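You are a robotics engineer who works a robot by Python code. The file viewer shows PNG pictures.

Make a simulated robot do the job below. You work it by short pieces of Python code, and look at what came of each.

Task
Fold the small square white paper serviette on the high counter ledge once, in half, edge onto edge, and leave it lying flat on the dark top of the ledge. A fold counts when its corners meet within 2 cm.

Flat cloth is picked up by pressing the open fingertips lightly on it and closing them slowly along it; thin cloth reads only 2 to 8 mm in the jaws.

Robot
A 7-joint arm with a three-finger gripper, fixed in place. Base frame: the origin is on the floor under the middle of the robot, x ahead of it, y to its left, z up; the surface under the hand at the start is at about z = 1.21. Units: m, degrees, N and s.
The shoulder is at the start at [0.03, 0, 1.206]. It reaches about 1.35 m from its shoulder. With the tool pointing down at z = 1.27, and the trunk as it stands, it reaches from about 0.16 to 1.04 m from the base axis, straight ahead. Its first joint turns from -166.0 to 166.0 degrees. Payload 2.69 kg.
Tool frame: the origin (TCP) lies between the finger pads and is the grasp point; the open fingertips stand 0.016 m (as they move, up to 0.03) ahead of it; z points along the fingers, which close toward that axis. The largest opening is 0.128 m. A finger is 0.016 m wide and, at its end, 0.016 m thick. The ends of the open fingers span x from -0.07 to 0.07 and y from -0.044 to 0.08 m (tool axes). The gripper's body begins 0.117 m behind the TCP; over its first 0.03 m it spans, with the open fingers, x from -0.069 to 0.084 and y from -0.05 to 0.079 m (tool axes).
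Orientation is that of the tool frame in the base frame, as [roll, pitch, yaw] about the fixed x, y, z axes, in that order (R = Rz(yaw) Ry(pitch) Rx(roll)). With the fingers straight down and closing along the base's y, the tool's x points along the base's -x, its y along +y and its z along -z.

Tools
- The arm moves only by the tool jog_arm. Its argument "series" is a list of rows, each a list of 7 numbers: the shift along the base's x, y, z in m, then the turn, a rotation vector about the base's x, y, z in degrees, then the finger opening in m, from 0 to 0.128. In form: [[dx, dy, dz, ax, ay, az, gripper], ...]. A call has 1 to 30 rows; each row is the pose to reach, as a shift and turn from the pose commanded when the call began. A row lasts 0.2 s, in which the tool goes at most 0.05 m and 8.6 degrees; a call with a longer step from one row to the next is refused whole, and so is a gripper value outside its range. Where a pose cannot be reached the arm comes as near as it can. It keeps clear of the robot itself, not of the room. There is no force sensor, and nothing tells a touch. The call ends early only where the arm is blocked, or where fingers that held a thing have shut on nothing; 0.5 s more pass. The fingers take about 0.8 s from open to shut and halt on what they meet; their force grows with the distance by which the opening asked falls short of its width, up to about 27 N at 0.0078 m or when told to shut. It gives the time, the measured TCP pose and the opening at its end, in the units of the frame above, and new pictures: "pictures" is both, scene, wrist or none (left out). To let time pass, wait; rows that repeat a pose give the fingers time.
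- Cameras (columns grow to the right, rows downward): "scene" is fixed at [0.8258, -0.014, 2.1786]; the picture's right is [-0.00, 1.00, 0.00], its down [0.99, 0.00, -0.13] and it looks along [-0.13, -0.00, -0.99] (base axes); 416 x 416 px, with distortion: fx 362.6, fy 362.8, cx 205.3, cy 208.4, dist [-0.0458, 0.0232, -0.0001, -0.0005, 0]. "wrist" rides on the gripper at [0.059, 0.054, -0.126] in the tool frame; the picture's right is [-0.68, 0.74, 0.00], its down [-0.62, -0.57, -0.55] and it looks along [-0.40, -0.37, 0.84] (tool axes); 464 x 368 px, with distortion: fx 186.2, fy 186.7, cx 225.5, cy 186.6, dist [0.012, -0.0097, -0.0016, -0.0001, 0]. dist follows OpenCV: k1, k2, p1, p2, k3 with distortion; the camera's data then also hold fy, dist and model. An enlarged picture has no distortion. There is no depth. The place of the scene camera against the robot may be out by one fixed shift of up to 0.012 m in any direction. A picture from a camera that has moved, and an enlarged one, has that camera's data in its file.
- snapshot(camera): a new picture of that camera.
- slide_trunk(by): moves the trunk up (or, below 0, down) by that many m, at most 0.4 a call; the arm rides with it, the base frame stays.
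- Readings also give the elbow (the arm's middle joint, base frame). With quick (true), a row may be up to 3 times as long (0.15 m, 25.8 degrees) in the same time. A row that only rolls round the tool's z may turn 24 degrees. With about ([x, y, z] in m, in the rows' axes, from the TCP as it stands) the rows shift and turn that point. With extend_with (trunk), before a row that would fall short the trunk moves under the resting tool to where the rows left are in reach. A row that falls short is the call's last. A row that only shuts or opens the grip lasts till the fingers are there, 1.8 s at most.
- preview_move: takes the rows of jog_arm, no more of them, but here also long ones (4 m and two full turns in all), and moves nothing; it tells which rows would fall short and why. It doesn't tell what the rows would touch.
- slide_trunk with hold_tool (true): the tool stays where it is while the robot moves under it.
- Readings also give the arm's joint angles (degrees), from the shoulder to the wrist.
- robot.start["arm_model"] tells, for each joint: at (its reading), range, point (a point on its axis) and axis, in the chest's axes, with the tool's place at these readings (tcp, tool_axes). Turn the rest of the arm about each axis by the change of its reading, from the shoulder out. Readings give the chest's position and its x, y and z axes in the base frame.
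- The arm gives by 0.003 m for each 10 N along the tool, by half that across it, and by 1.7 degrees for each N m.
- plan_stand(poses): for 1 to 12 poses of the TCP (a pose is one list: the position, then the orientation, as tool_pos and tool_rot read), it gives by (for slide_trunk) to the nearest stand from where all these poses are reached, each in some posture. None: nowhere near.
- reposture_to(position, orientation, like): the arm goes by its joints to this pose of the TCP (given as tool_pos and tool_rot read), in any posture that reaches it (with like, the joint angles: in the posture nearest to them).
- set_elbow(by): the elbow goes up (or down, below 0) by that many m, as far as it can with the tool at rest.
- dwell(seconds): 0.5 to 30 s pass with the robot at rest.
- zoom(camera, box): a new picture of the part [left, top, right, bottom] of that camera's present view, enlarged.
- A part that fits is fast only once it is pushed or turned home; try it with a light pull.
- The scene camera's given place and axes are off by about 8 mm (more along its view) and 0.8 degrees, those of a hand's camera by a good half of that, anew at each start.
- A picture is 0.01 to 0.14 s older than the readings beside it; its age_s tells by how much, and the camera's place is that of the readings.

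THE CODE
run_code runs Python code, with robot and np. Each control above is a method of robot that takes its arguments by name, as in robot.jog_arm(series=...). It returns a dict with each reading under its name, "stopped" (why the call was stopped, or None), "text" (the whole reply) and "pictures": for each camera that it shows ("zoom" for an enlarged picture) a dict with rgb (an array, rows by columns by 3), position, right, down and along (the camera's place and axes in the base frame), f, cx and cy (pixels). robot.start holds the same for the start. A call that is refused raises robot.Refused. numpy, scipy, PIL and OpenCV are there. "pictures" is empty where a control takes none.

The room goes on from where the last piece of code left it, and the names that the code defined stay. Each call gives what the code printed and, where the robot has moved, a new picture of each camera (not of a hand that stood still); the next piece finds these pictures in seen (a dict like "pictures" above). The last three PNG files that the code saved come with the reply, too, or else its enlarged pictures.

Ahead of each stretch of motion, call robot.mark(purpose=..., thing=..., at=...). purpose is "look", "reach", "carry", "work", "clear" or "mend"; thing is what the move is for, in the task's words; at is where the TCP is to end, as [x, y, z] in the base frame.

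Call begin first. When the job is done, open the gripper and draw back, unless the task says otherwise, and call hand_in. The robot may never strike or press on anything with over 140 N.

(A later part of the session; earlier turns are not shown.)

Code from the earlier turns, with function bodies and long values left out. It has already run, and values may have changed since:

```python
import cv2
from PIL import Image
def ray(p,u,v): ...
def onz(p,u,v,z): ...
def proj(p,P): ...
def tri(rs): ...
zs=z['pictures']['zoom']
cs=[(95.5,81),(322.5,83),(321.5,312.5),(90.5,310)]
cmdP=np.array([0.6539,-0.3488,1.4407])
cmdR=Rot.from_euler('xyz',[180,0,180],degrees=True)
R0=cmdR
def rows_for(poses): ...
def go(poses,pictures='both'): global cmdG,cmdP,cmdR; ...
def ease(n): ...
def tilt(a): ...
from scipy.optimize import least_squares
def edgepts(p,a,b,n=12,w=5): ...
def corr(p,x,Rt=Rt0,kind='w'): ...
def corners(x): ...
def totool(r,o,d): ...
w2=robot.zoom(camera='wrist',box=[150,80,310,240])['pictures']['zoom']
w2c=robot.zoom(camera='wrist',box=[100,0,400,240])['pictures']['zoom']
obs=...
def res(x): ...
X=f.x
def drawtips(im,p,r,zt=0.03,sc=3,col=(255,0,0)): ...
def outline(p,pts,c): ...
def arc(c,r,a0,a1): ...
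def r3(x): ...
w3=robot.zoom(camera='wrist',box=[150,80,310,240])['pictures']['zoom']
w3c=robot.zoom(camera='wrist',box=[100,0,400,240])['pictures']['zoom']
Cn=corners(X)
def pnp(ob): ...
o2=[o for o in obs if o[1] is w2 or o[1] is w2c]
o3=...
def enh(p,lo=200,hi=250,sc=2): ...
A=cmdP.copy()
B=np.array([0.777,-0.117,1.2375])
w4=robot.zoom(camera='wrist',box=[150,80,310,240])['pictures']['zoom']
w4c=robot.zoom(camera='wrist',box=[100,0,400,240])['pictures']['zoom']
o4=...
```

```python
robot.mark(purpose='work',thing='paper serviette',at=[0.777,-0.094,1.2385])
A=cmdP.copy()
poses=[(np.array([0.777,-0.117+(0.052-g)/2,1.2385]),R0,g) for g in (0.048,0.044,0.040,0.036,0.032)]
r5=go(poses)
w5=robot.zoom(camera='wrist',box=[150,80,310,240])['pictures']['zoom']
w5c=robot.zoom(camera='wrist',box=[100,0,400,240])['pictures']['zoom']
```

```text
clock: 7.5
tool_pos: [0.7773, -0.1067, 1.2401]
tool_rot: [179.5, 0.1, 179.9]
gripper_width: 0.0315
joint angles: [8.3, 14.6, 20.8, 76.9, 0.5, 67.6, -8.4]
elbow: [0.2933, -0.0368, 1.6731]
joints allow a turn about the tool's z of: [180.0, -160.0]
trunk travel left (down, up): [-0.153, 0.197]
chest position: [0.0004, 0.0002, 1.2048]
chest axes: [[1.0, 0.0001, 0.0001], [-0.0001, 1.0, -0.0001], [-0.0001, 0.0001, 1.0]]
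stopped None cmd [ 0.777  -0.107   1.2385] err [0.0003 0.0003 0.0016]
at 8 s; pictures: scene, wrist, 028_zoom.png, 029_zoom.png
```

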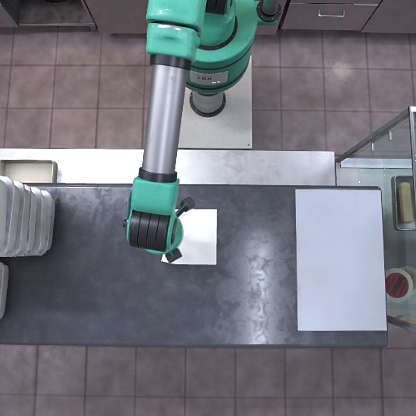

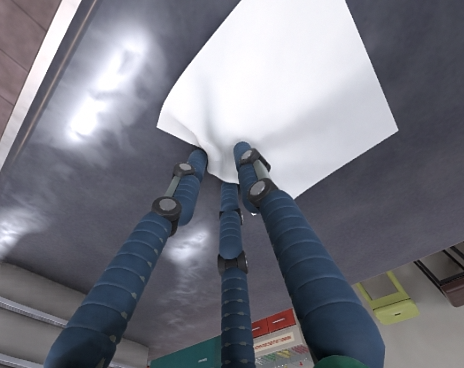

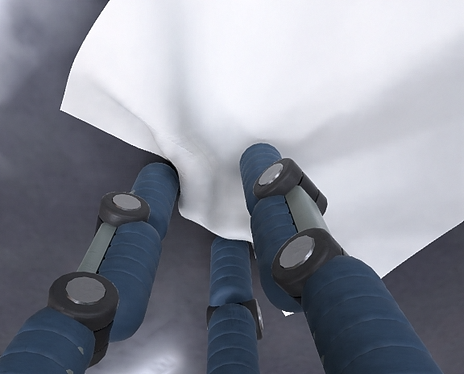

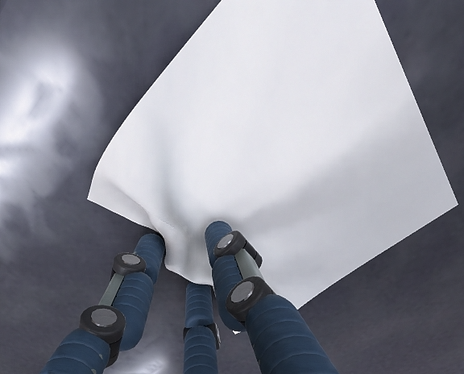

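```python
poses=[(np.array([0.777,-0.117+(0.052-max(g,0.006))/2,1.2385]),R0,g) for g in (0.028,0.024,0.020,0.016,0.012,0.008,0.004,0.0)]
r6=go(poses)
w6=robot.zoom(camera='wrist',box=[150,80,310,240])['pictures']['zoom']
w6c=robot.zoom(camera='wrist',box=[100,0,400,240])['pictures']['zoom']
s6=robot.zoom(camera='scene',box=[150,195,230,275])['pictures']['zoom']
```

```text
clock: 9.7
tool_pos: [0.7775, -0.0942, 1.2377]
tool_rot: [179.8, -0.1, -179.9]
gripper_width: 0.0039
joint angles: [7.2, 14.6, 20.8, 77.0, 0.2, 67.7, -7.3]
elbow: [0.2953, -0.0314, 1.6702]
joints allow a turn about the tool's z of: [180.0, -160.0]
trunk travel left (down, up): [-0.153, 0.197]
chest position: [0.0006, 0.0001, 1.2048]
chest axes: [[1.0, 0.0001, 0.0], [-0.0001, 1.0, 0.0], [0.0, 0.0, 1.0]]
stopped None cmd [ 0.777  -0.094   1.2385] err [ 0.0005 -0.0002 -0.0008]
at 10 s; pictures: scene, wrist, 032_zoom.png, 033_zoom.png, 034_zoom.png
```

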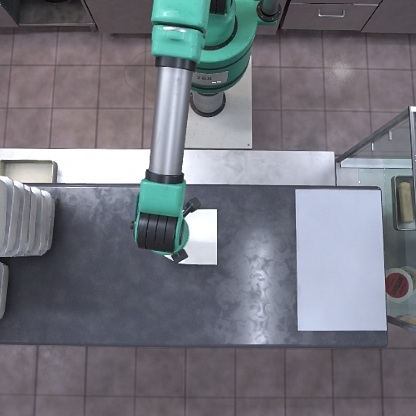

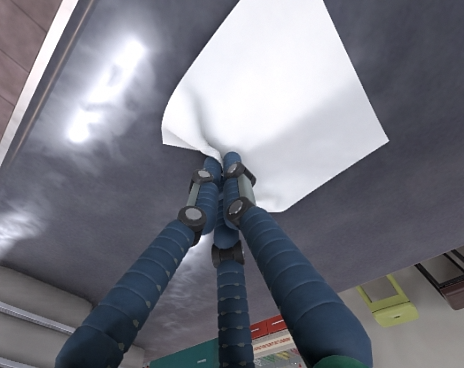

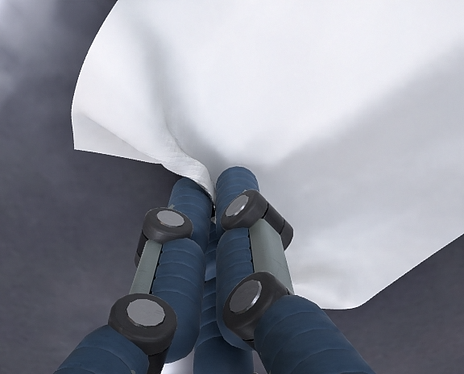

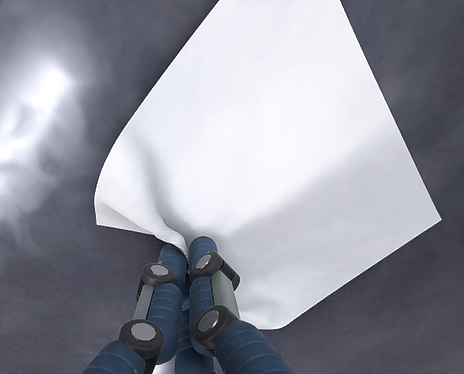

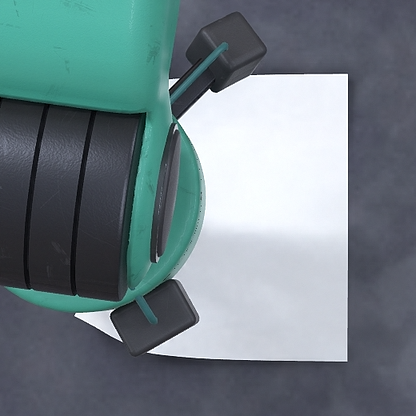

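```python
from scipy.optimize import minimize
def elast(Lg,L,th0,end=None,endang=None,freey=False):
    # from the fixed far edge, u = distance toward -Y ; mm
    N=len(th0); h=L/N; Bm=Lg**3
    def E(th):
        c,s_=np.cos(th),np.sin(th); u=np.cumsum(c)*h; zz=np.cumsum(s_)*h
        d=np.diff(th); e=.5*Bm/h*(d@d); g=np.zeros(N); g[1:]+=Bm/h*d; g[:-1]-=Bm/h*d
        fz=np.full(N,h); e+=h*zz.sum(); pen=np.minimum(zz,0); e+=.5*20*h*(pen@pen); fz=fz+20*h*pen; fu=np.zeros(N)
        if end is not None:
            e+=.5*500*(zz[-1]-end[1])**2; fz[-1]+=500*(zz[-1]-end[1])
            if not freey: e+=.5*500*(u[-1]-end[0])**2; fu[-1]+=500*(u[-1]-end[0])
            e+=Bm/h*(th[-1]-endang)**2; g[-1]+=2*Bm/h*(th[-1]-endang)
        g+=h*(c*np.cumsum(fz[::-1])[::-1]-s_*np.cumsum(fu[::-1])[::-1])
        E.o=(u,zz,fu[-1],-(20*h*pen).sum()); return e,g
    r=minimize(E,th0,jac=True,method='L-BFGS-B',options=dict(maxiter=5000,ftol=1e-13)); E(r.x); return r.x,E.o
for Lg in (12,18,25,32):
    th=np.zeros(40); th[-8:]=np.linspace(0,1.5,8); out=[]
    for hh,a in ((20,0),(35,8),(50,18),(55,28),(52,38),(45,45),(35,50),(25,52),(15,55)):
        th,(u,zz,fu,Nn)=elast(Lg,120,th,(0,hh),np.radians(90+a),True); out.append((hh,a,round(25.5-u[-1]),round(Nn)))
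    th=np.r_[np.zeros(20),np.linspace(0,3.5,10),np.full(20,3.3)]
    th,(u,zz,_,_)=elast(Lg,150,th)
    print(Lg,out,'free: end',round(u[-1]),'h',round(zz.max()))
```

```text
12 [(20, 0, -82, 99), (35, 8, -68, 83), (50, 18, -52, 68), (55, 28, -46, 62), (52, 38, -48, 65), (45, 45, -53, 72), (35, 50, -62, 82), (25, 52, -70, 95), (15, 55, -79, 116)] free: end 0 h 10
18 [(20, 0, -83, 104), (35, 8, -71, 84), (50, 18, -55, 68), (55, 28, -48, 62), (52, 38, -49, 65), (45, 45, -53, 73), (35, 50, -61, 87), (25, 52, -70, 107), (15, 55, -79, 152)] free: end -2 h 16
25 [(20, 0, -84, 120), (35, 8, -72, 89), (50, 18, -58, 70), (55, 28, -50, 64), (52, 38, -49, 69), (45, 45, -53, 80), (35, 50, -61, 101), (25, 52, -69, 137), (15, 55, -78, 232)] free: end 31 h 23
32 [(20, 0, -84, 148), (35, 8, -73, 99), (50, 18, -59, 76), (55, 28, -51, 72), (52, 38, -50, 78), (45, 45, -53, 94), (35, 50, -60, 127), (25, 52, -69, 190), (15, 55, -77, 359)] free: end 150 h 0
at 10 s; pictures: none, as the robot has not moved
```

```python
for Lg in (12,18,24):
  for amax in (0,45,60):
    th=np.zeros(40); th[-8:]=np.linspace(0,1.5,8); out=[]
    for y,hh,fa in ((-84,20,0),(-71,35,.15),(-55,47,.35),(-42,49,.55),(-30,45,.75),(-22,37,.9),(-17,28,1),(-14,20,1)):
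        th,(u,zz,fu,Nn)=elast(Lg,120,th,(25.5-y,hh),np.radians(90+fa*amax)); out.append((y,hh,round(fu/Nn,2),round(25.5-u.max())))
    t2,(u,zz,_,_)=elast(Lg,150,np.r_[th,np.full(10,th[-1])])
    print(Lg,amax,[tuple(float(a) for a in o) for o in out],'end',round(u[-1]))
```

```text
12 0 [(-84.0, 20.0, -0.14, -84.0), (-71.0, 35.0, -0.05, -71.0), (-55.0, 47.0, 0.03, -56.0), (-42.0, 49.0, 0.11, -50.0), (-30.0, 45.0, 0.13, -48.0), (-22.0, 37.0, 0.11, -48.0), (-17.0, 28.0, 0.07, -49.0), (-14.0, 20.0, 0.03, -48.0)] end 6
12 45 [(-84.0, 20.0, -0.14, -84.0), (-71.0, 35.0, -0.07, -71.0), (-55.0, 47.0, 0.01, -57.0), (-42.0, 49.0, 0.09, -50.0), (-30.0, 45.0, 0.13, -49.0), (-22.0, 37.0, 0.12, -49.0), (-17.0, 28.0, 0.09, -50.0), (-14.0, 20.0, 0.06, -50.0)] end 6
12 60 [(-84.0, 20.0, -0.14, -84.0), (-71.0, 35.0, -0.08, -71.0), (-55.0, 47.0, -0.0, -57.0), (-42.0, 49.0, 0.08, -50.0), (-30.0, 45.0, 0.13, -49.0), (-22.0, 37.0, 0.12, -49.0), (-17.0, 28.0, 0.1, -50.0), (-14.0, 20.0, 0.07, -50.0)] end 12
18 0 [(-84.0, 20.0, -0.12, -84.0), (-71.0, 35.0, 0.06, -71.0), (-55.0, 47.0, 0.14, -57.0), (-42.0, 49.0, 0.2, -51.0), (-30.0, 45.0, 0.19, -49.0), (-22.0, 37.0, 0.15, -49.0), (-17.0, 28.0, 0.07, -49.0), (-14.0, 20.0, 0.0, -48.0)] end 4
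18 45 [(-84.0, 20.0, -0.12, -84.0), (-71.0, 35.0, 0.0, -71.0), (-55.0, 47.0, 0.08, -58.0), (-42.0, 49.0, 0.16, -52.0), (-30.0, 45.0, 0.18, -49.0), (-22.0, 37.0, 0.16, -49.0), (-17.0, 28.0, 0.11, -50.0), (-14.0, 20.0, 0.05, -49.0)] end 10
18 60 [(-84.0, 20.0, -0.12, -84.0), (-71.0, 35.0, -0.02, -71.0), (-55.0, 47.0, 0.05, -58.0), (-42.0, 49.0, 0.14, -52.0), (-30.0, 45.0, 0.17, -49.0), (-22.0, 37.0, 0.16, -49.0), (-17.0, 28.0, 0.12, -49.0), (-14.0, 20.0, 0.06, -49.0)] end 10
24 0 [(-84.0, 20.0, -0.1, -84.0), (-71.0, 35.0, 0.22, -71.0), (-55.0, 47.0, 0.28, -57.0), (-42.0, 49.0, 0.3, -51.0), (-30.0, 45.0, 0.25, -49.0), (-22.0, 37.0, 0.16, -48.0), (-17.0, 28.0, 0.06, -48.0), (-14.0, 20.0, -0.04, -48.0)] end 36
24 45 [(-84.0, 20.0, -0.1, -84.0), (-71.0, 35.0, 0.12, -71.0), (-55.0, 47.0, 0.18, -58.0), (-42.0, 49.0, 0.24, -52.0), (-30.0, 45.0, 0.23, -50.0), (-22.0, 37.0, 0.18, -49.0), (-17.0, 28.0, 0.1, -49.0), (-14.0, 20.0, 0.02, -49.0)] end 36
24 60 [(-84.0, 20.0, -0.1, -84.0), (-71.0, 35.0, 0.08, -72.0), (-55.0, 47.0, 0.14, -59.0), (-42.0, 49.0, 0.21, -52.0), (-30.0, 45.0, 0.22, -50.0), (-22.0, 37.0, 0.18, -49.0), (-17.0, 28.0, 0.11, -49.0), (-14.0, 20.0, 0.03, -49.0)] end 36
at 10 s; pictures: none, as the robot has not moved
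```

```python
from scipy.interpolate import CubicSpline, PchipInterpolator
ZT=1.210; LP=0.026; XC=0.777
def pose(y,h,a,g,x=None):
    R=tilt(a); P=np.array([XC if x is None else x,y,ZT+h])-R.apply([0,0,LP]); return (P,R,g)
K=np.array([(-0.094,0.0025,0),(-0.085,0.020,1),(-0.071,0.036,8),(-0.056,0.046,17),(-0.041,0.049,26)])
sp=PchipInterpolator(np.linspace(0,1,len(K)),K)
poses=[pose(*sp(t),0.0) for t in ease(11)]
robot.mark(purpose='work',thing='paper serviette',at=pose(-0.013,0.02,48,0)[0].round(4).tolist())
r7=go(poses)
w7c=robot.zoom(camera='wrist',box=[90,40,390,280])['pictures']['zoom']
s7=robot.zoom(camera='scene',box=[150,195,230,275])['pictures']['zoom']
```

```text
clock: 12.3
tool_pos: [0.7757, -0.0321, 1.2816]
tool_rot: [-154.1, 0.2, -179.9]
gripper_width: 0.0039
joint angles: [-7.0, 14.0, 20.5, 76.7, -26.9, 73.8, 15.7]
elbow: [0.2904, 0.0319, 1.6761]
joints allow a turn about the tool's z of: [150.0, -180.0]
trunk travel left (down, up): [-0.153, 0.197]
chest position: [0.0005, 0.0001, 1.2048]
chest axes: [[1.0, 0.0001, 0.0], [-0.0001, 1.0, 0.0], [0.0, 0.0, 1.0]]
stopped None cmd [ 0.777  -0.0296  1.2824] err [-0.0013 -0.0025 -0.0008]
at 12 s; pictures: scene, wrist, 037_zoom.png, 038_zoom.png
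```

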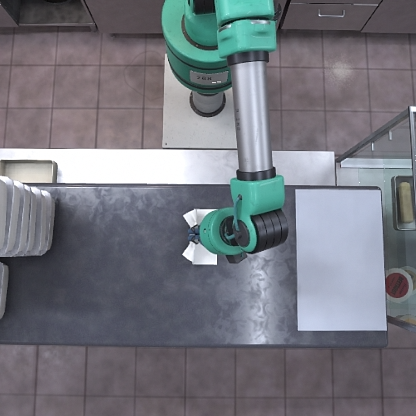

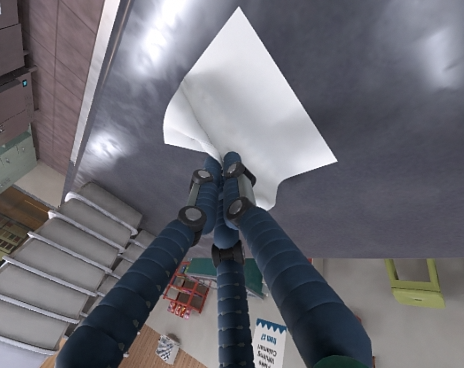

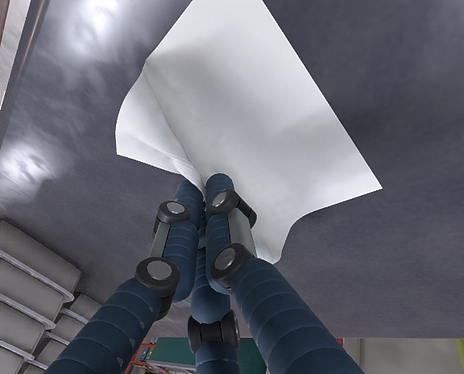

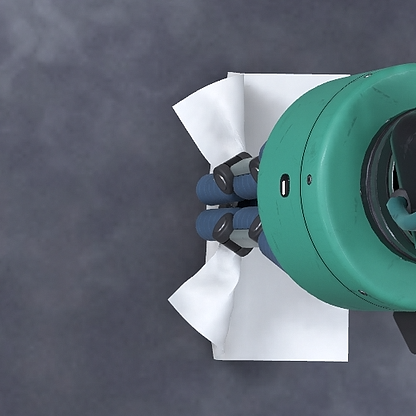

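```python
WX=np.r_[-0.0037,0.0014,0.0015,X[8:11]]
SX=X[11:17]+np.r_[0.0034,0.0018,0.0006,0,0,0]
def cw(p,R=None): return corr(p,WX,Rt=(R or cmdR).as_matrix())
def csn(p): return corr(p,SX,kind='s')
print([onz(csn(zs),*c,1.2105).round(4) for c in cs])
print('near corner',tri([ray(csn(s7),172,107),ray(cw(w7c),116,154)]))
print('far-left',tri([ray(csn(s7),347.5,361),ray(cw(w7c),382,188)]))
for c in ((347.5,361),(347,73.5),(228,72),(213,359)): print(onz(csn(s7),*c,1.2105).round(4))
a=robot.zoom(camera='wrist',box=[150,70,270,190])
b=robot.zoom(camera='wrist',box=[200,130,310,240])
c=robot.zoom(camera='scene',box=[165,203,233,271])
Image.fromarray(cv2.resize(c['pictures']['zoom']['rgb'],None,fx=2.5,fy=2.5,interpolation=cv2.INTER_CUBIC)).save('a.png')
Image.fromarray(np.hstack([cv2.resize(k['pictures']['zoom']['rgb'],None,fx=2,fy=2,interpolation=cv2.INTER_CUBIC) for k in (a,b)])).save('b.png')
```

```text
[array([ 0.7034, -0.1239,  1.2105]), array([0.7031, 0.0257, 1.2105]), array([0.8526, 0.026 , 1.2105]), array([ 0.8526, -0.1233,  1.2105])]
near corner (array([ 0.72483028, -0.0653393 ,  1.26076135]), [np.float64(0.0001471302201857014), np.float64(0.00014713022018598347)])
far-left (array([0.85061295, 0.02504074, 1.21138148]), [np.float64(0.00027579538863992554), np.float64(0.0002757953886398721)])
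[0.8505 0.0248 1.2105]
[0.7007 0.0236 1.2105]
[ 0.7006 -0.0392  1.2105]
[ 0.8502 -0.0447  1.2105]
at 15 s; pictures: a.png, b.png
```

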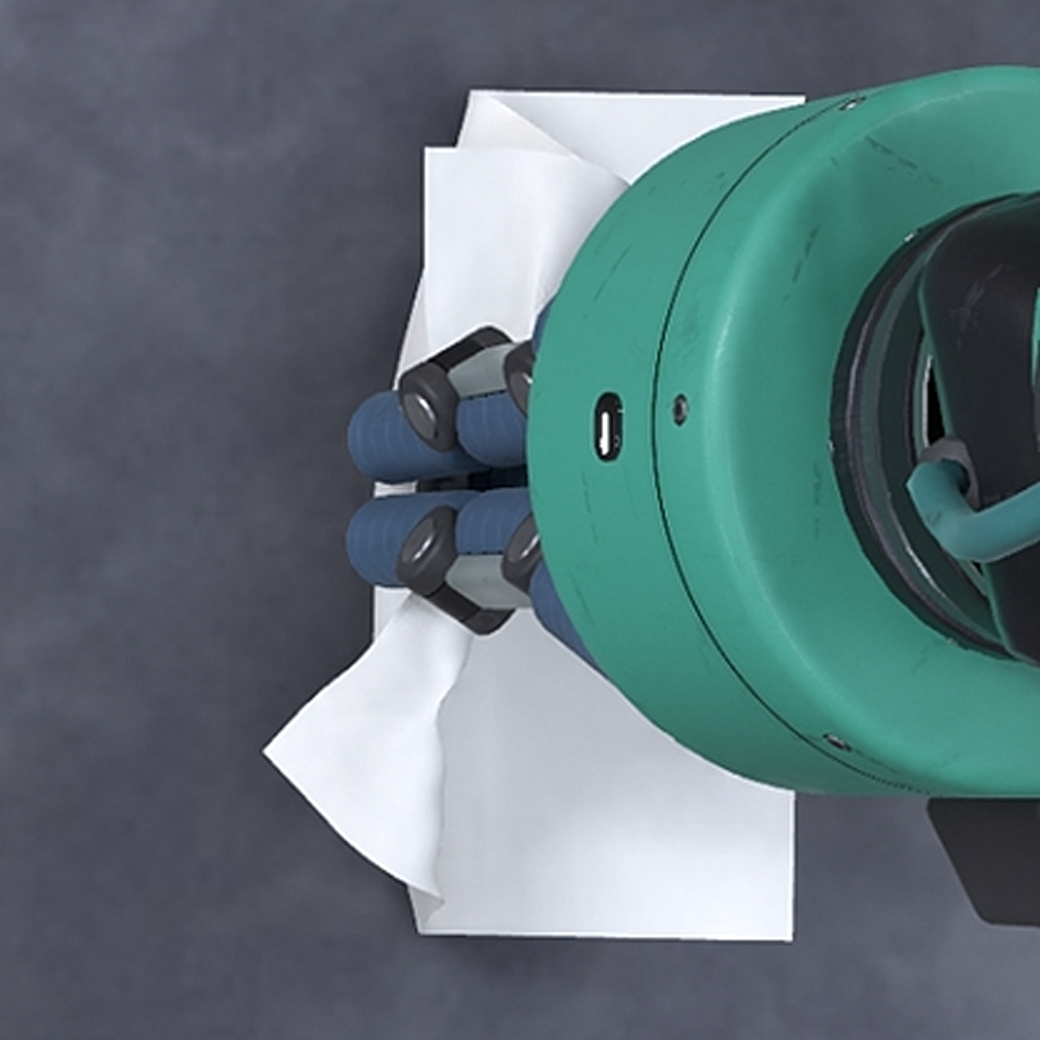

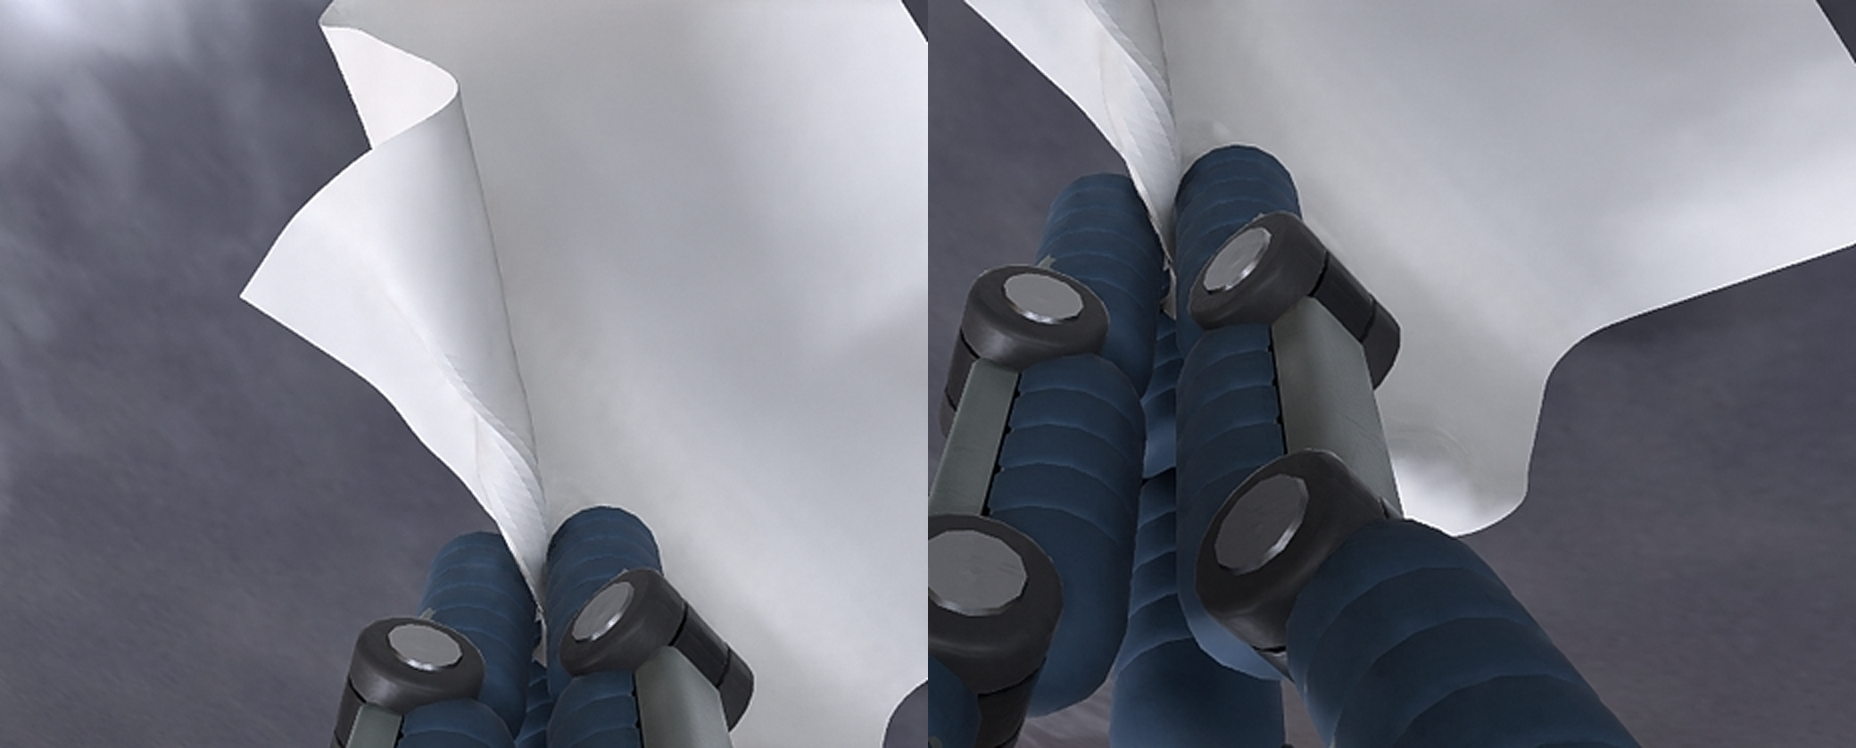

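```python
pa,pc=a['pictures']['zoom'],c['pictures']['zoom']
print('near corner',tri([ray(csn(pc),425/2.5,148/2.5),ray(cw(pa),120,148)]))
print('far corner',onz(csn(pc),263/2.5,750/2.5,1.26))
a2=robot.zoom(camera='wrist',box=[90,40,390,280])
c2=robot.zoom(camera='scene',box=[165,203,233,271])
print(c2['text'])
```

```text
near corner (array([ 0.71795601, -0.04012393,  1.25886401]), [np.float64(0.001038314872780401), np.float64(0.0010383148727804924)])
far corner [ 0.81884732 -0.06580295  1.26      ]
6.11 times; it has an f, cx and cy of its own
at 17 s; pictures: 043_zoom.png, 044_zoom.png
```

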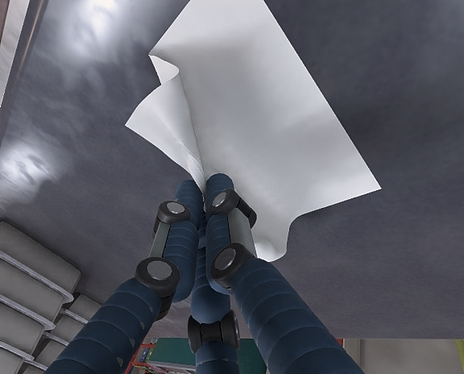

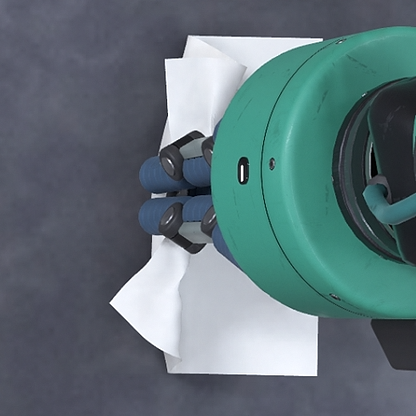

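```python
K=np.array([(-0.041,0.049,26,0.777),(-0.028,0.045,38,0.7767),(-0.018,0.038,49,0.7764),(-0.011,0.030,57,0.776),(-0.007,0.023,60,0.776)])
sp=PchipInterpolator(np.linspace(0,1,len(K)),K)
poses=[pose(*sp(t)[:3],0.0,x=sp(t)[3]) for t in ease(11)]
print(robot.preview_move(series=[[float(x) for x in r] for r in rows_for(poses)])['text'])
XC=0.776
r8=go(poses)
w8c=robot.zoom(camera='wrist',box=[90,40,390,280])['pictures']['zoom']
s8=robot.zoom(camera='scene',box=[165,203,233,271])['pictures']['zoom']
```

```text
every row is in reach
clock: 22.5
tool_pos: [0.776, 0.018, 1.2457]
tool_rot: [-119.9, -0.1, 179.9]
gripper_width: 0.0039
joint angles: [-19.2, 22.2, 24.5, 75.5, -54.9, 88.7, 36.8]
elbow: [0.3464, 0.1093, 1.6204]
joints allow a turn about the tool's z of: [140.0, -210.0]
trunk travel left (down, up): [-0.153, 0.197]
chest position: [0.0008, 0.0003, 1.2048]
chest axes: [[1.0, 0.0001, -0.0002], [-0.0001, 1.0, -0.0002], [0.0002, 0.0002, 1.0]]
stopped None cmd [0.776  0.0155 1.246 ] err [ 0.      0.0025 -0.0003]
at 23 s; pictures: scene, wrist, 047_zoom.png, 048_zoom.png
```

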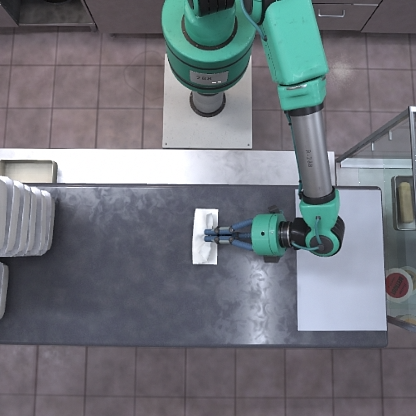

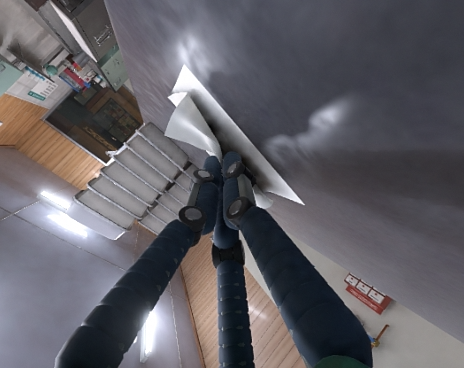

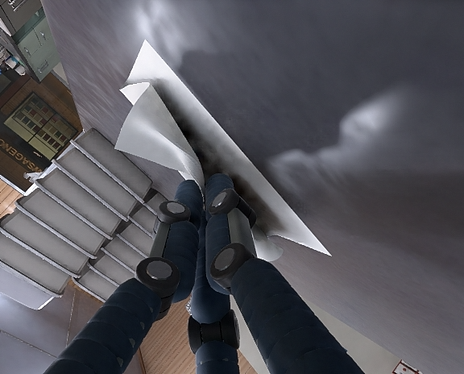

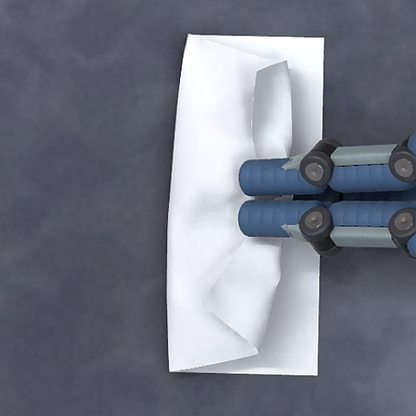

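```python
w8d=robot.zoom(camera='wrist',box=[140,50,320,230])['pictures']['zoom']
s8b=robot.zoom(camera='scene',box=[165,203,233,271])['pictures']['zoom']
for nm,c_,h in (('fold near',(188,35),.005),('fold mid',(170,200),.005),('fold far',(169,371),.005),('low near',(324,37),0),('low far',(317,375),0),('ridge near',(288,60),.02),('ridge far',(257,352),.02)):
    print(nm,onz(csn(s8),*c_,1.2105+h).round(4))
print('near corner',tri([ray(csn(s8),257,71),ray(cw(w8c),114,148)]))
Image.fromarray(np.hstack([cv2.resize(k['rgb'],None,fx=2,fy=2,interpolation=cv2.INTER_CUBIC) for k in (s8,s8b)])).save('a.png')
Image.fromarray(cv2.resize(w8d['rgb'],None,fx=2.5,fy=2.5,interpolation=cv2.INTER_CUBIC)).save('b.png')
```

```text
fold near [ 0.7009 -0.0338  1.2155]
fold mid [ 0.7743 -0.0407  1.2155]
fold far [ 0.8489 -0.04    1.2155]
low near [0.7004 0.027  1.2105]
low far [0.8501 0.0248 1.2105]
ridge near [0.7134 0.0105 1.2305]
ridge far [ 0.8401 -0.0018  1.2305]
near corner (array([ 0.72030712, -0.00314247,  1.24881684]), [np.float64(0.00011664060377596028), np.float64(0.00011664060377564307)])
at 25 s; pictures: a.png, b.png
```

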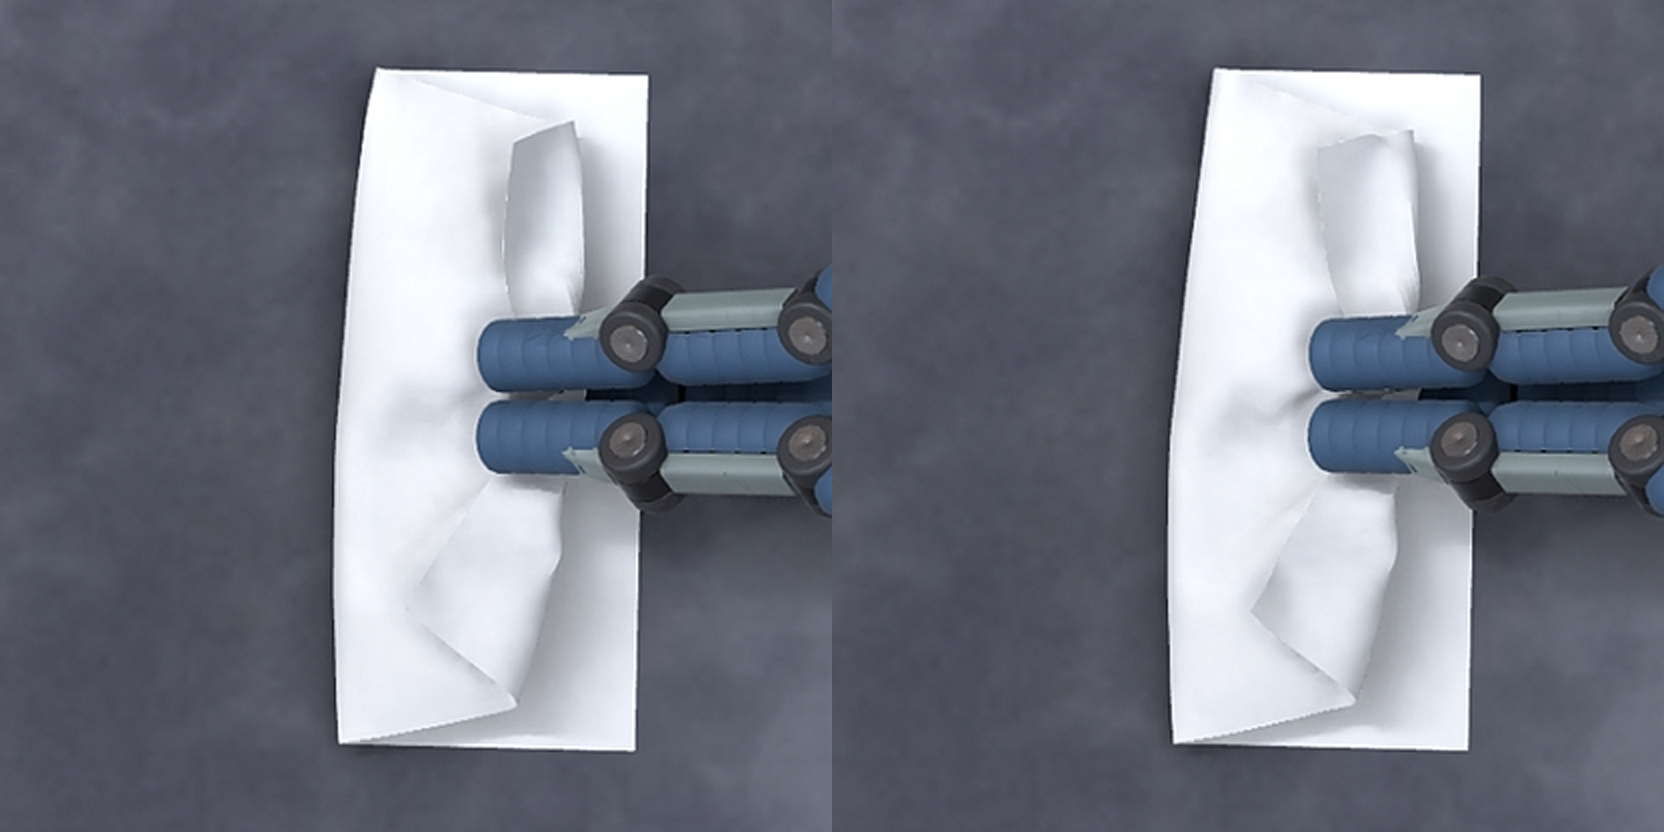

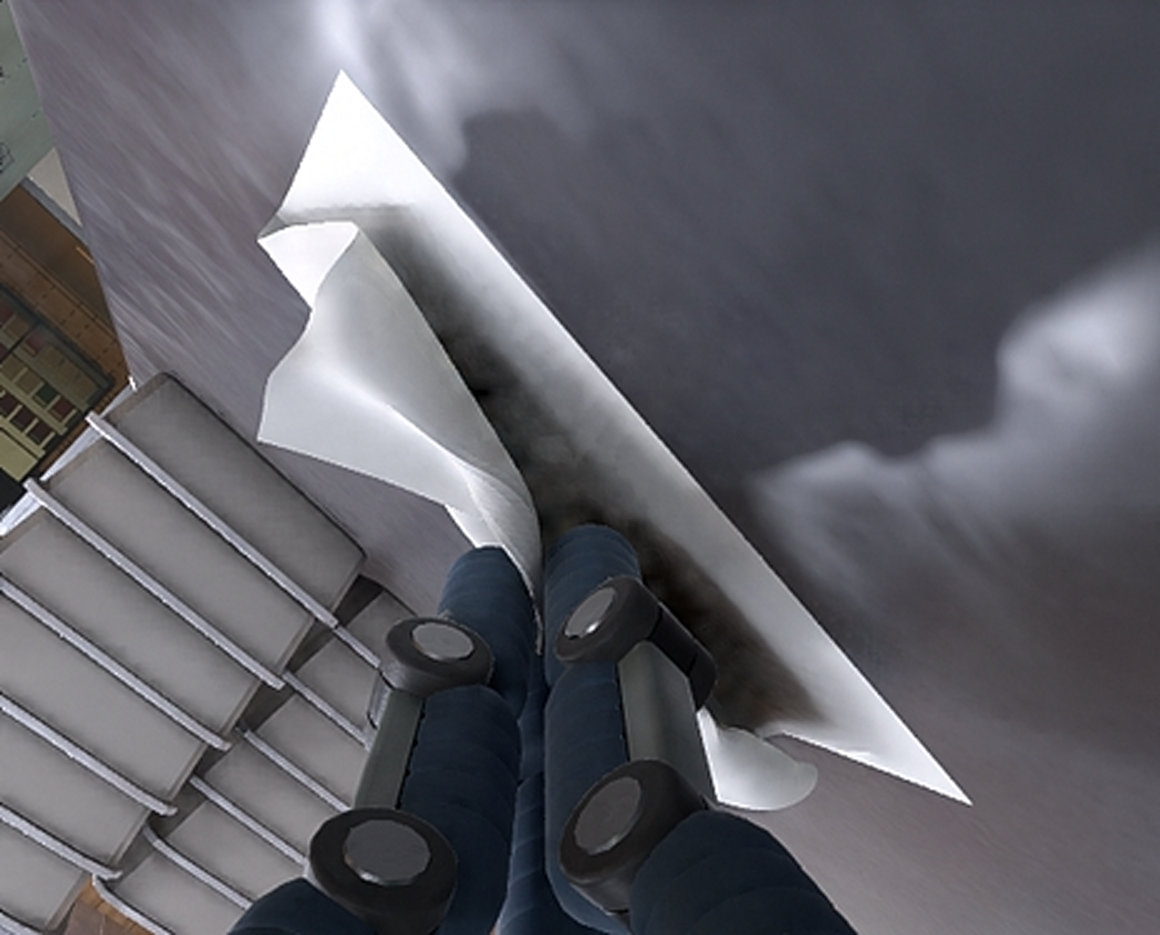

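```python
def pose_low(y,h,a,g):
    P,R,_=pose(y,h,a,g); return (P-R.apply([0,max(g-0.004,0)/2,0]),R,g)
poses=[pose(-0.007-0.007*t,0.023-0.003*t,60,0.0) for t in ease(3)]
robot.mark(purpose='work',thing='paper serviette',at=poses[-1][0].round(4).tolist())
r9=go(poses)
s9=robot.zoom(camera='scene',box=[165,203,233,271])['pictures']['zoom']
poses=[pose_low(-0.014,0.020,60,g) for g in (0.008,0.014,0.022,0.031,0.040,0.046)]
robot.mark(purpose='clear',thing='paper serviette',at=poses[-1][0].round(4).tolist())
r10=go(poses)
w10=robot.zoom(camera='wrist',box=[120,30,360,230])['pictures']['zoom']
s10=robot.zoom(camera='scene',box=[165,203,233,271])['pictures']['zoom']
```

```text
clock: 26.2
tool_pos: [0.7774, 0.009, 1.2425]
tool_rot: [-119.9, 0.0, 179.9]
gripper_width: 0.0039
joint angles: [-18.7, 22.0, 24.7, 75.8, -55.2, 88.1, 36.9]
elbow: [0.346, 0.1102, 1.6192]
joints allow a turn about the tool's z of: [140.0, -210.0]
trunk travel left (down, up): [-0.153, 0.197]
chest position: [0.0005, 0.0001, 1.2048]
chest axes: [[1.0, 0.0001, 0.0], [-0.0001, 1.0, 0.0], [0.0, 0.0, 1.0]]
stopped None cmd [0.776  0.0085 1.243 ] err [ 0.0014  0.0005 -0.0005]
clock: 27.8
tool_pos: [0.7762, -0.002, 1.2602]
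tool_rot: [-119.9, 0.0, 179.9]
gripper_width: 0.0456
joint angles: [-17.9, 21.0, 24.2, 76.0, -55.6, 88.4, 35.5]
elbow: [0.3399, 0.0995, 1.625]
joints allow a turn about the tool's z of: [140.0, -210.0]
trunk travel left (down, up): [-0.153, 0.197]
chest position: [0.0005, 0.0002, 1.2048]
chest axes: [[1.0, 0.0001, 0.0], [-0.0001, 1.0, -0.0001], [0.0, 0.0001, 1.0]]
stopped None cmd [ 0.776  -0.002   1.2612] err [ 0.0002 -0.     -0.001 ]
at 28 s; pictures: scene, wrist, 053_zoom.png, 055_zoom.png, 056_zoom.png
```

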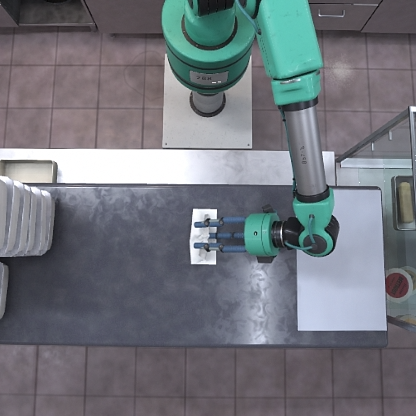

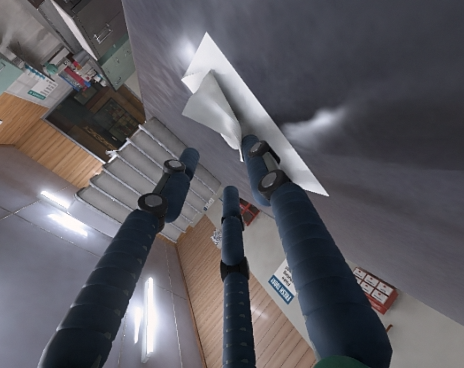

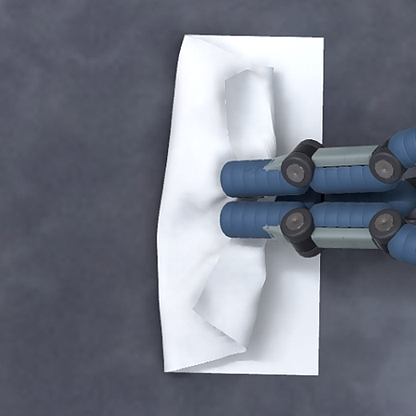

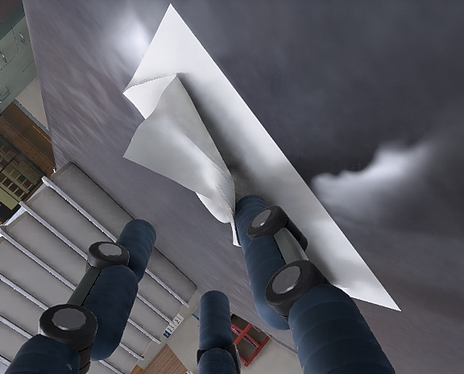

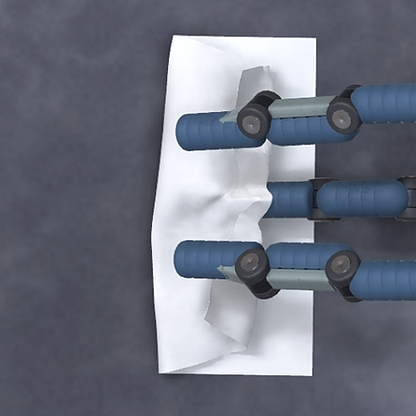

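```python
def look(wbox=[140,30,340,210],sbox=[165,203,233,271]):
    w=robot.zoom(camera='wrist',box=wbox)['pictures']['zoom']
    s_=robot.zoom(camera='scene',box=sbox)['pictures']['zoom']
    Image.fromarray(cv2.resize(s_['rgb'],None,fx=2.5,fy=2.5,interpolation=cv2.INTER_CUBIC)).save('a.png')
    Image.fromarray(cv2.resize(w['rgb'],None,fx=2.5,fy=2.5,interpolation=cv2.INTER_CUBIC)).save('b.png')
    return w,s_
w11,s11=look()
```

```text
at 28 s; pictures: a.png, b.png
```

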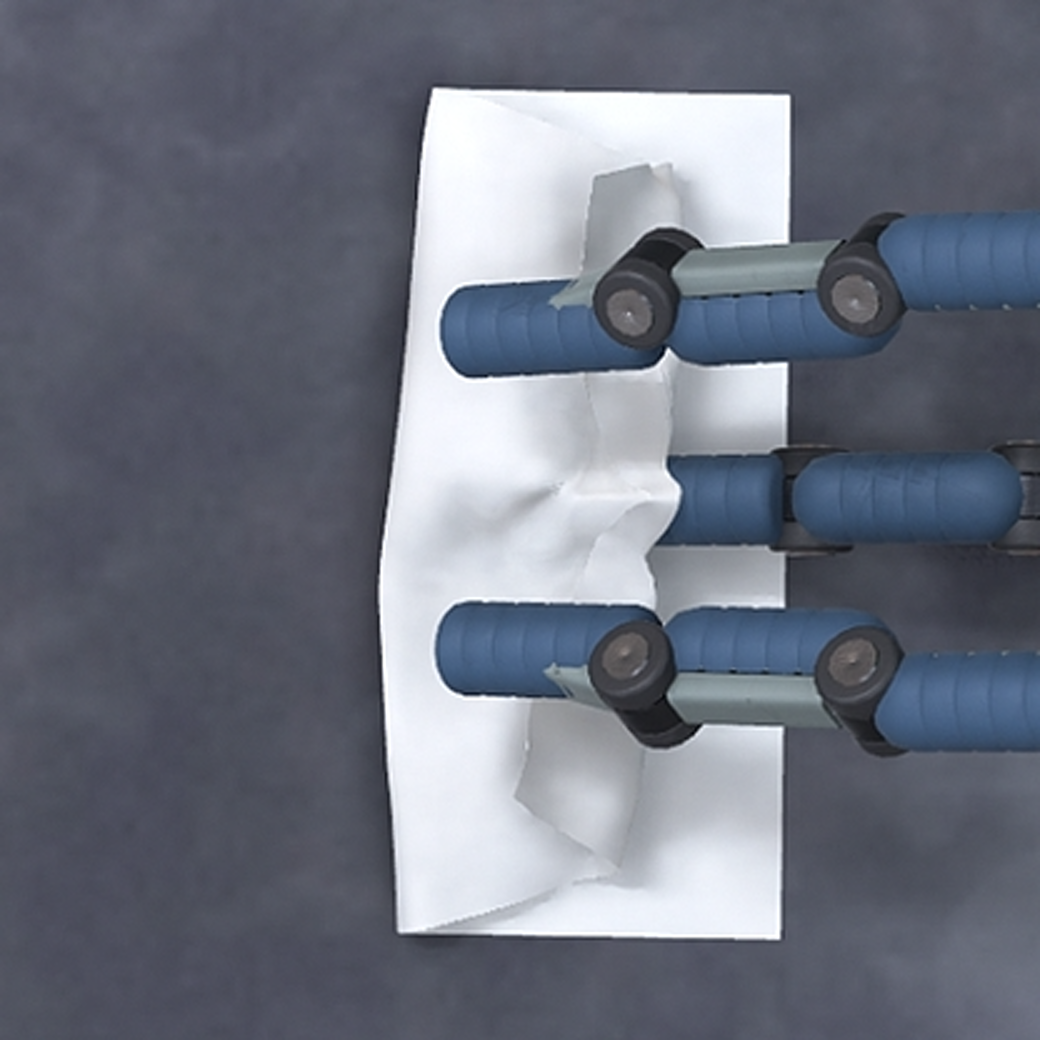

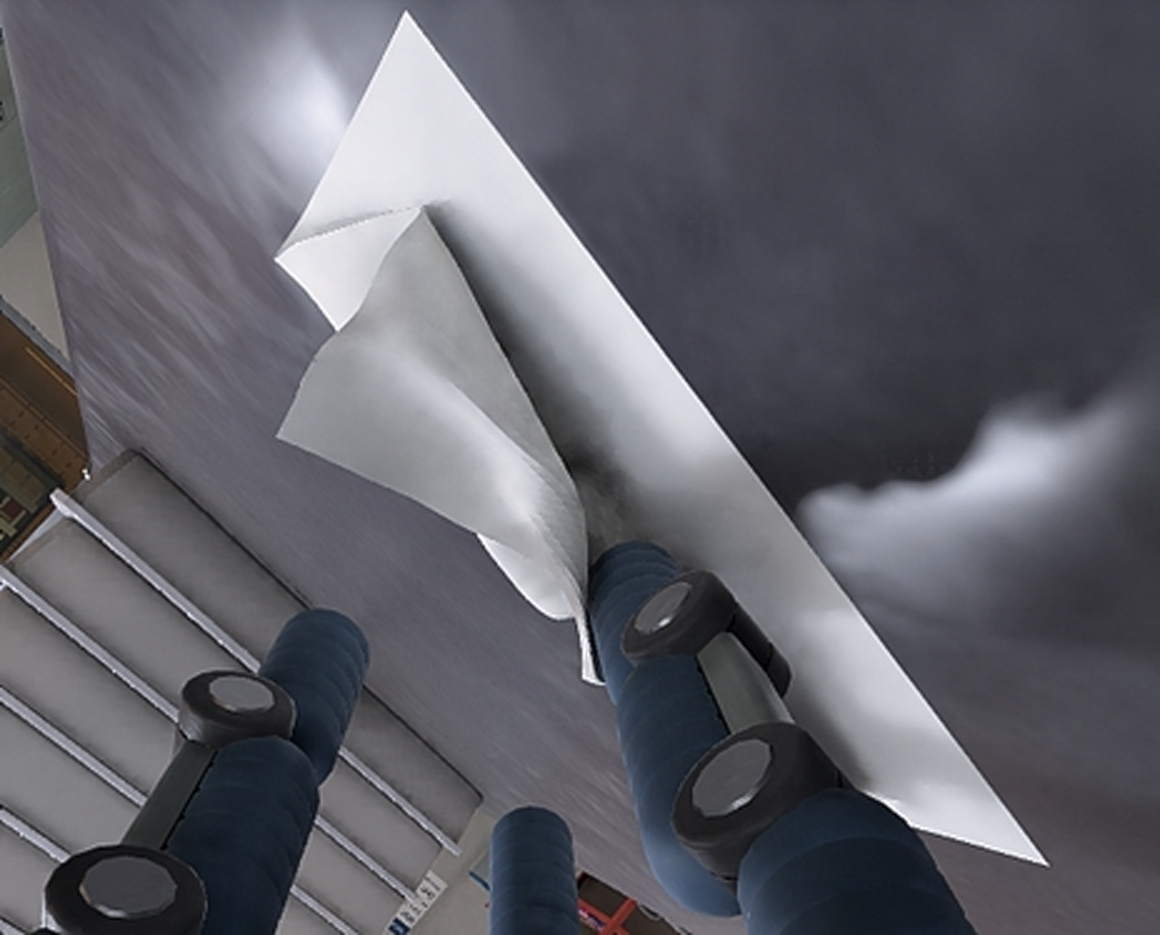

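```python
robot.dwell(seconds=2)
w12,s12=look()
```

```text
at 30 s; pictures: scene, wrist, a.png, b.png
```

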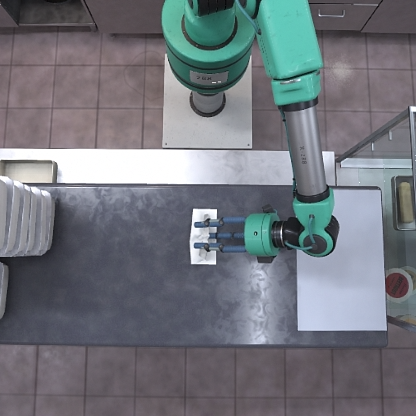

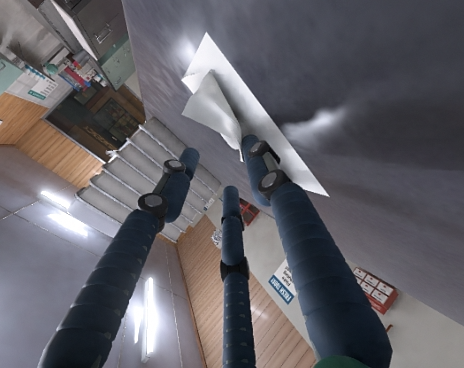

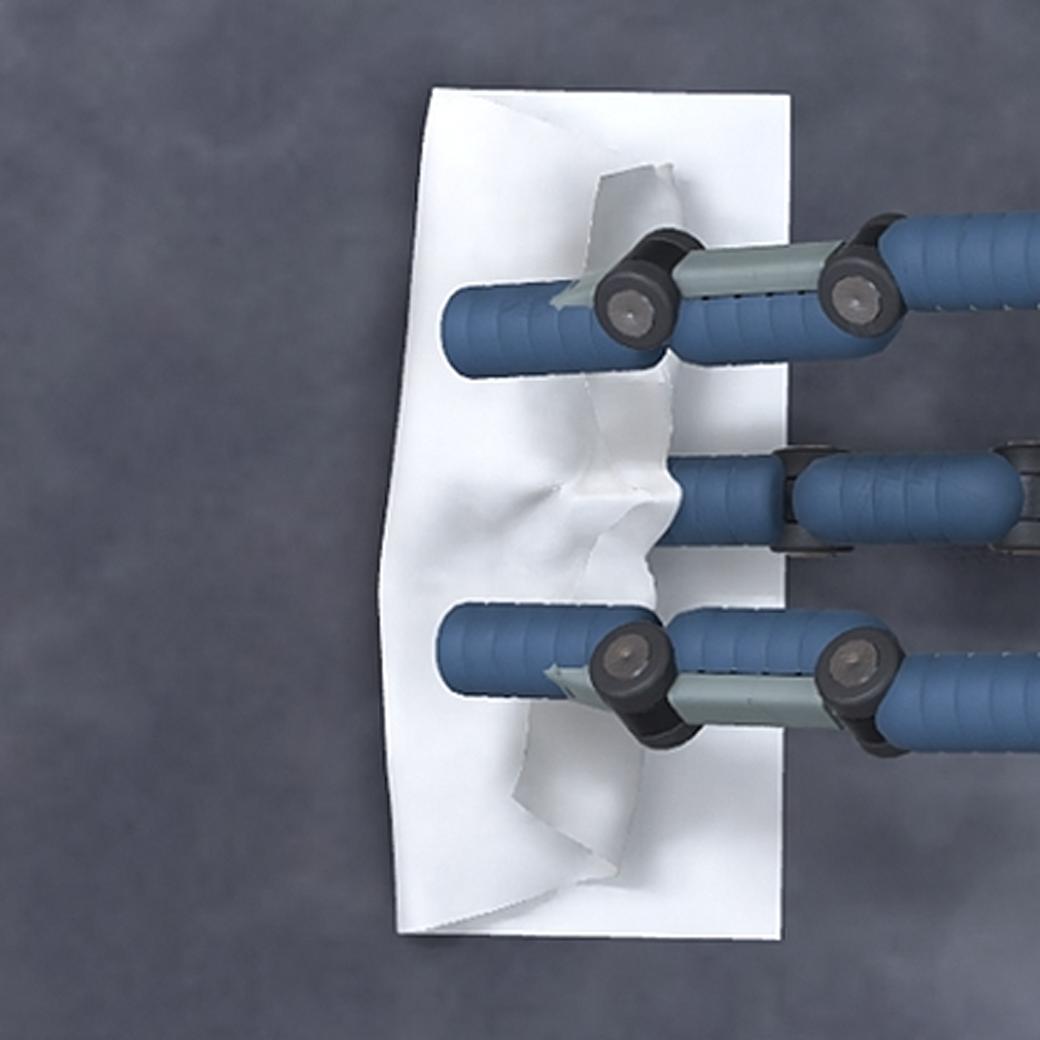

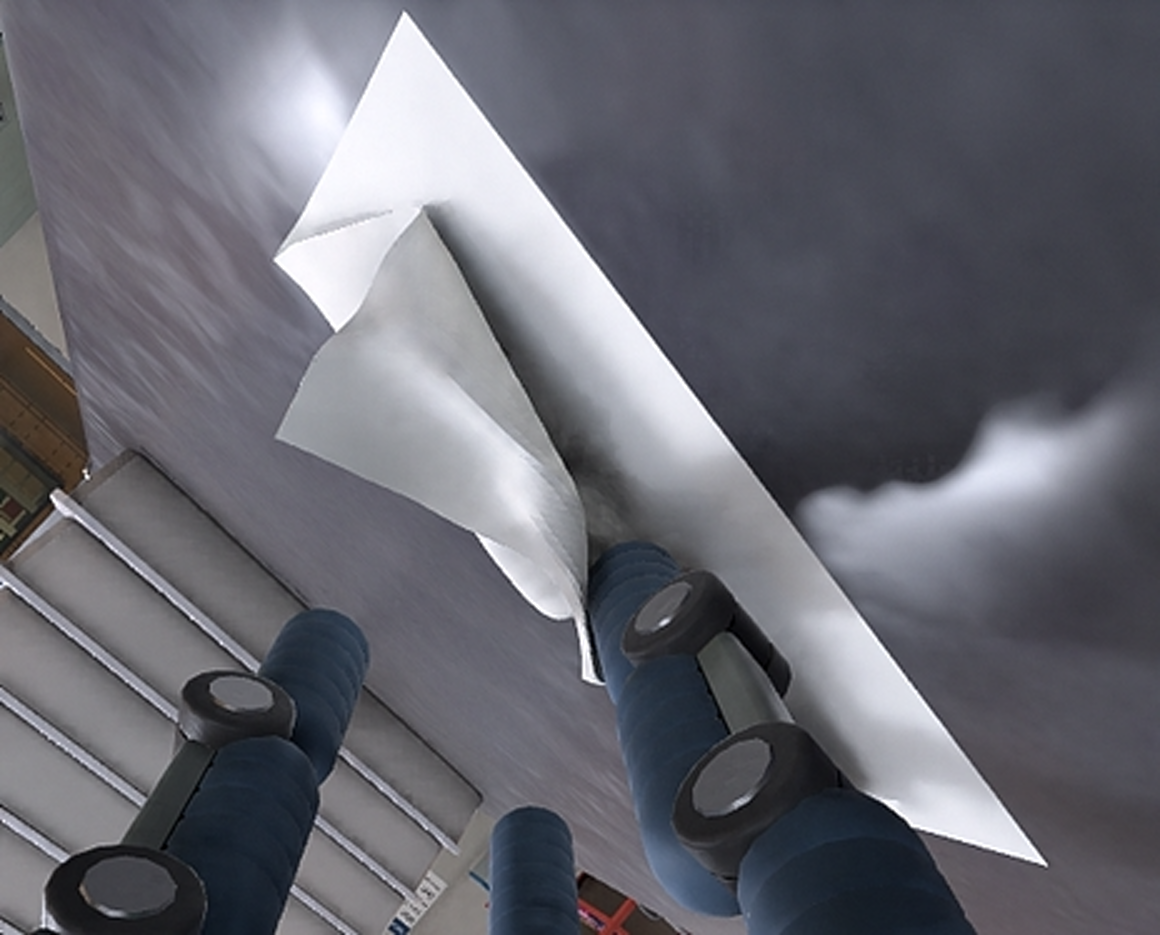

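```python
poses=[pose_low(-0.014+0.048*t,0.020+0.006*t*t,60-6*t*t,0.046) for t in ease(7)]
robot.mark(purpose='clear',thing='paper serviette',at=poses[-1][0].round(4).tolist())
r13=go(poses)
w13,s13=look(wbox=[140,50,340,230])
```

```text
clock: 31.9
tool_pos: [0.7771, 0.0438, 1.2676]
tool_rot: [-125.8, -0.1, 179.9]
gripper_width: 0.0456
joint angles: [-19.9, 21.2, 22.7, 73.9, -49.7, 88.4, 33.7]
elbow: [0.3342, 0.1096, 1.6321]
joints allow a turn about the tool's z of: [140.0, -200.0]
trunk travel left (down, up): [-0.153, 0.197]
chest position: [0.0006, 0.0001, 1.2048]
chest axes: [[1.0, 0.0001, 0.0], [-0.0001, 1.0, 0.0], [0.0, 0.0, 1.0]]
stopped None cmd [0.776  0.0427 1.2683] err [ 0.0011  0.0011 -0.0007]
at 32 s; pictures: scene, wrist, a.png, b.png
```

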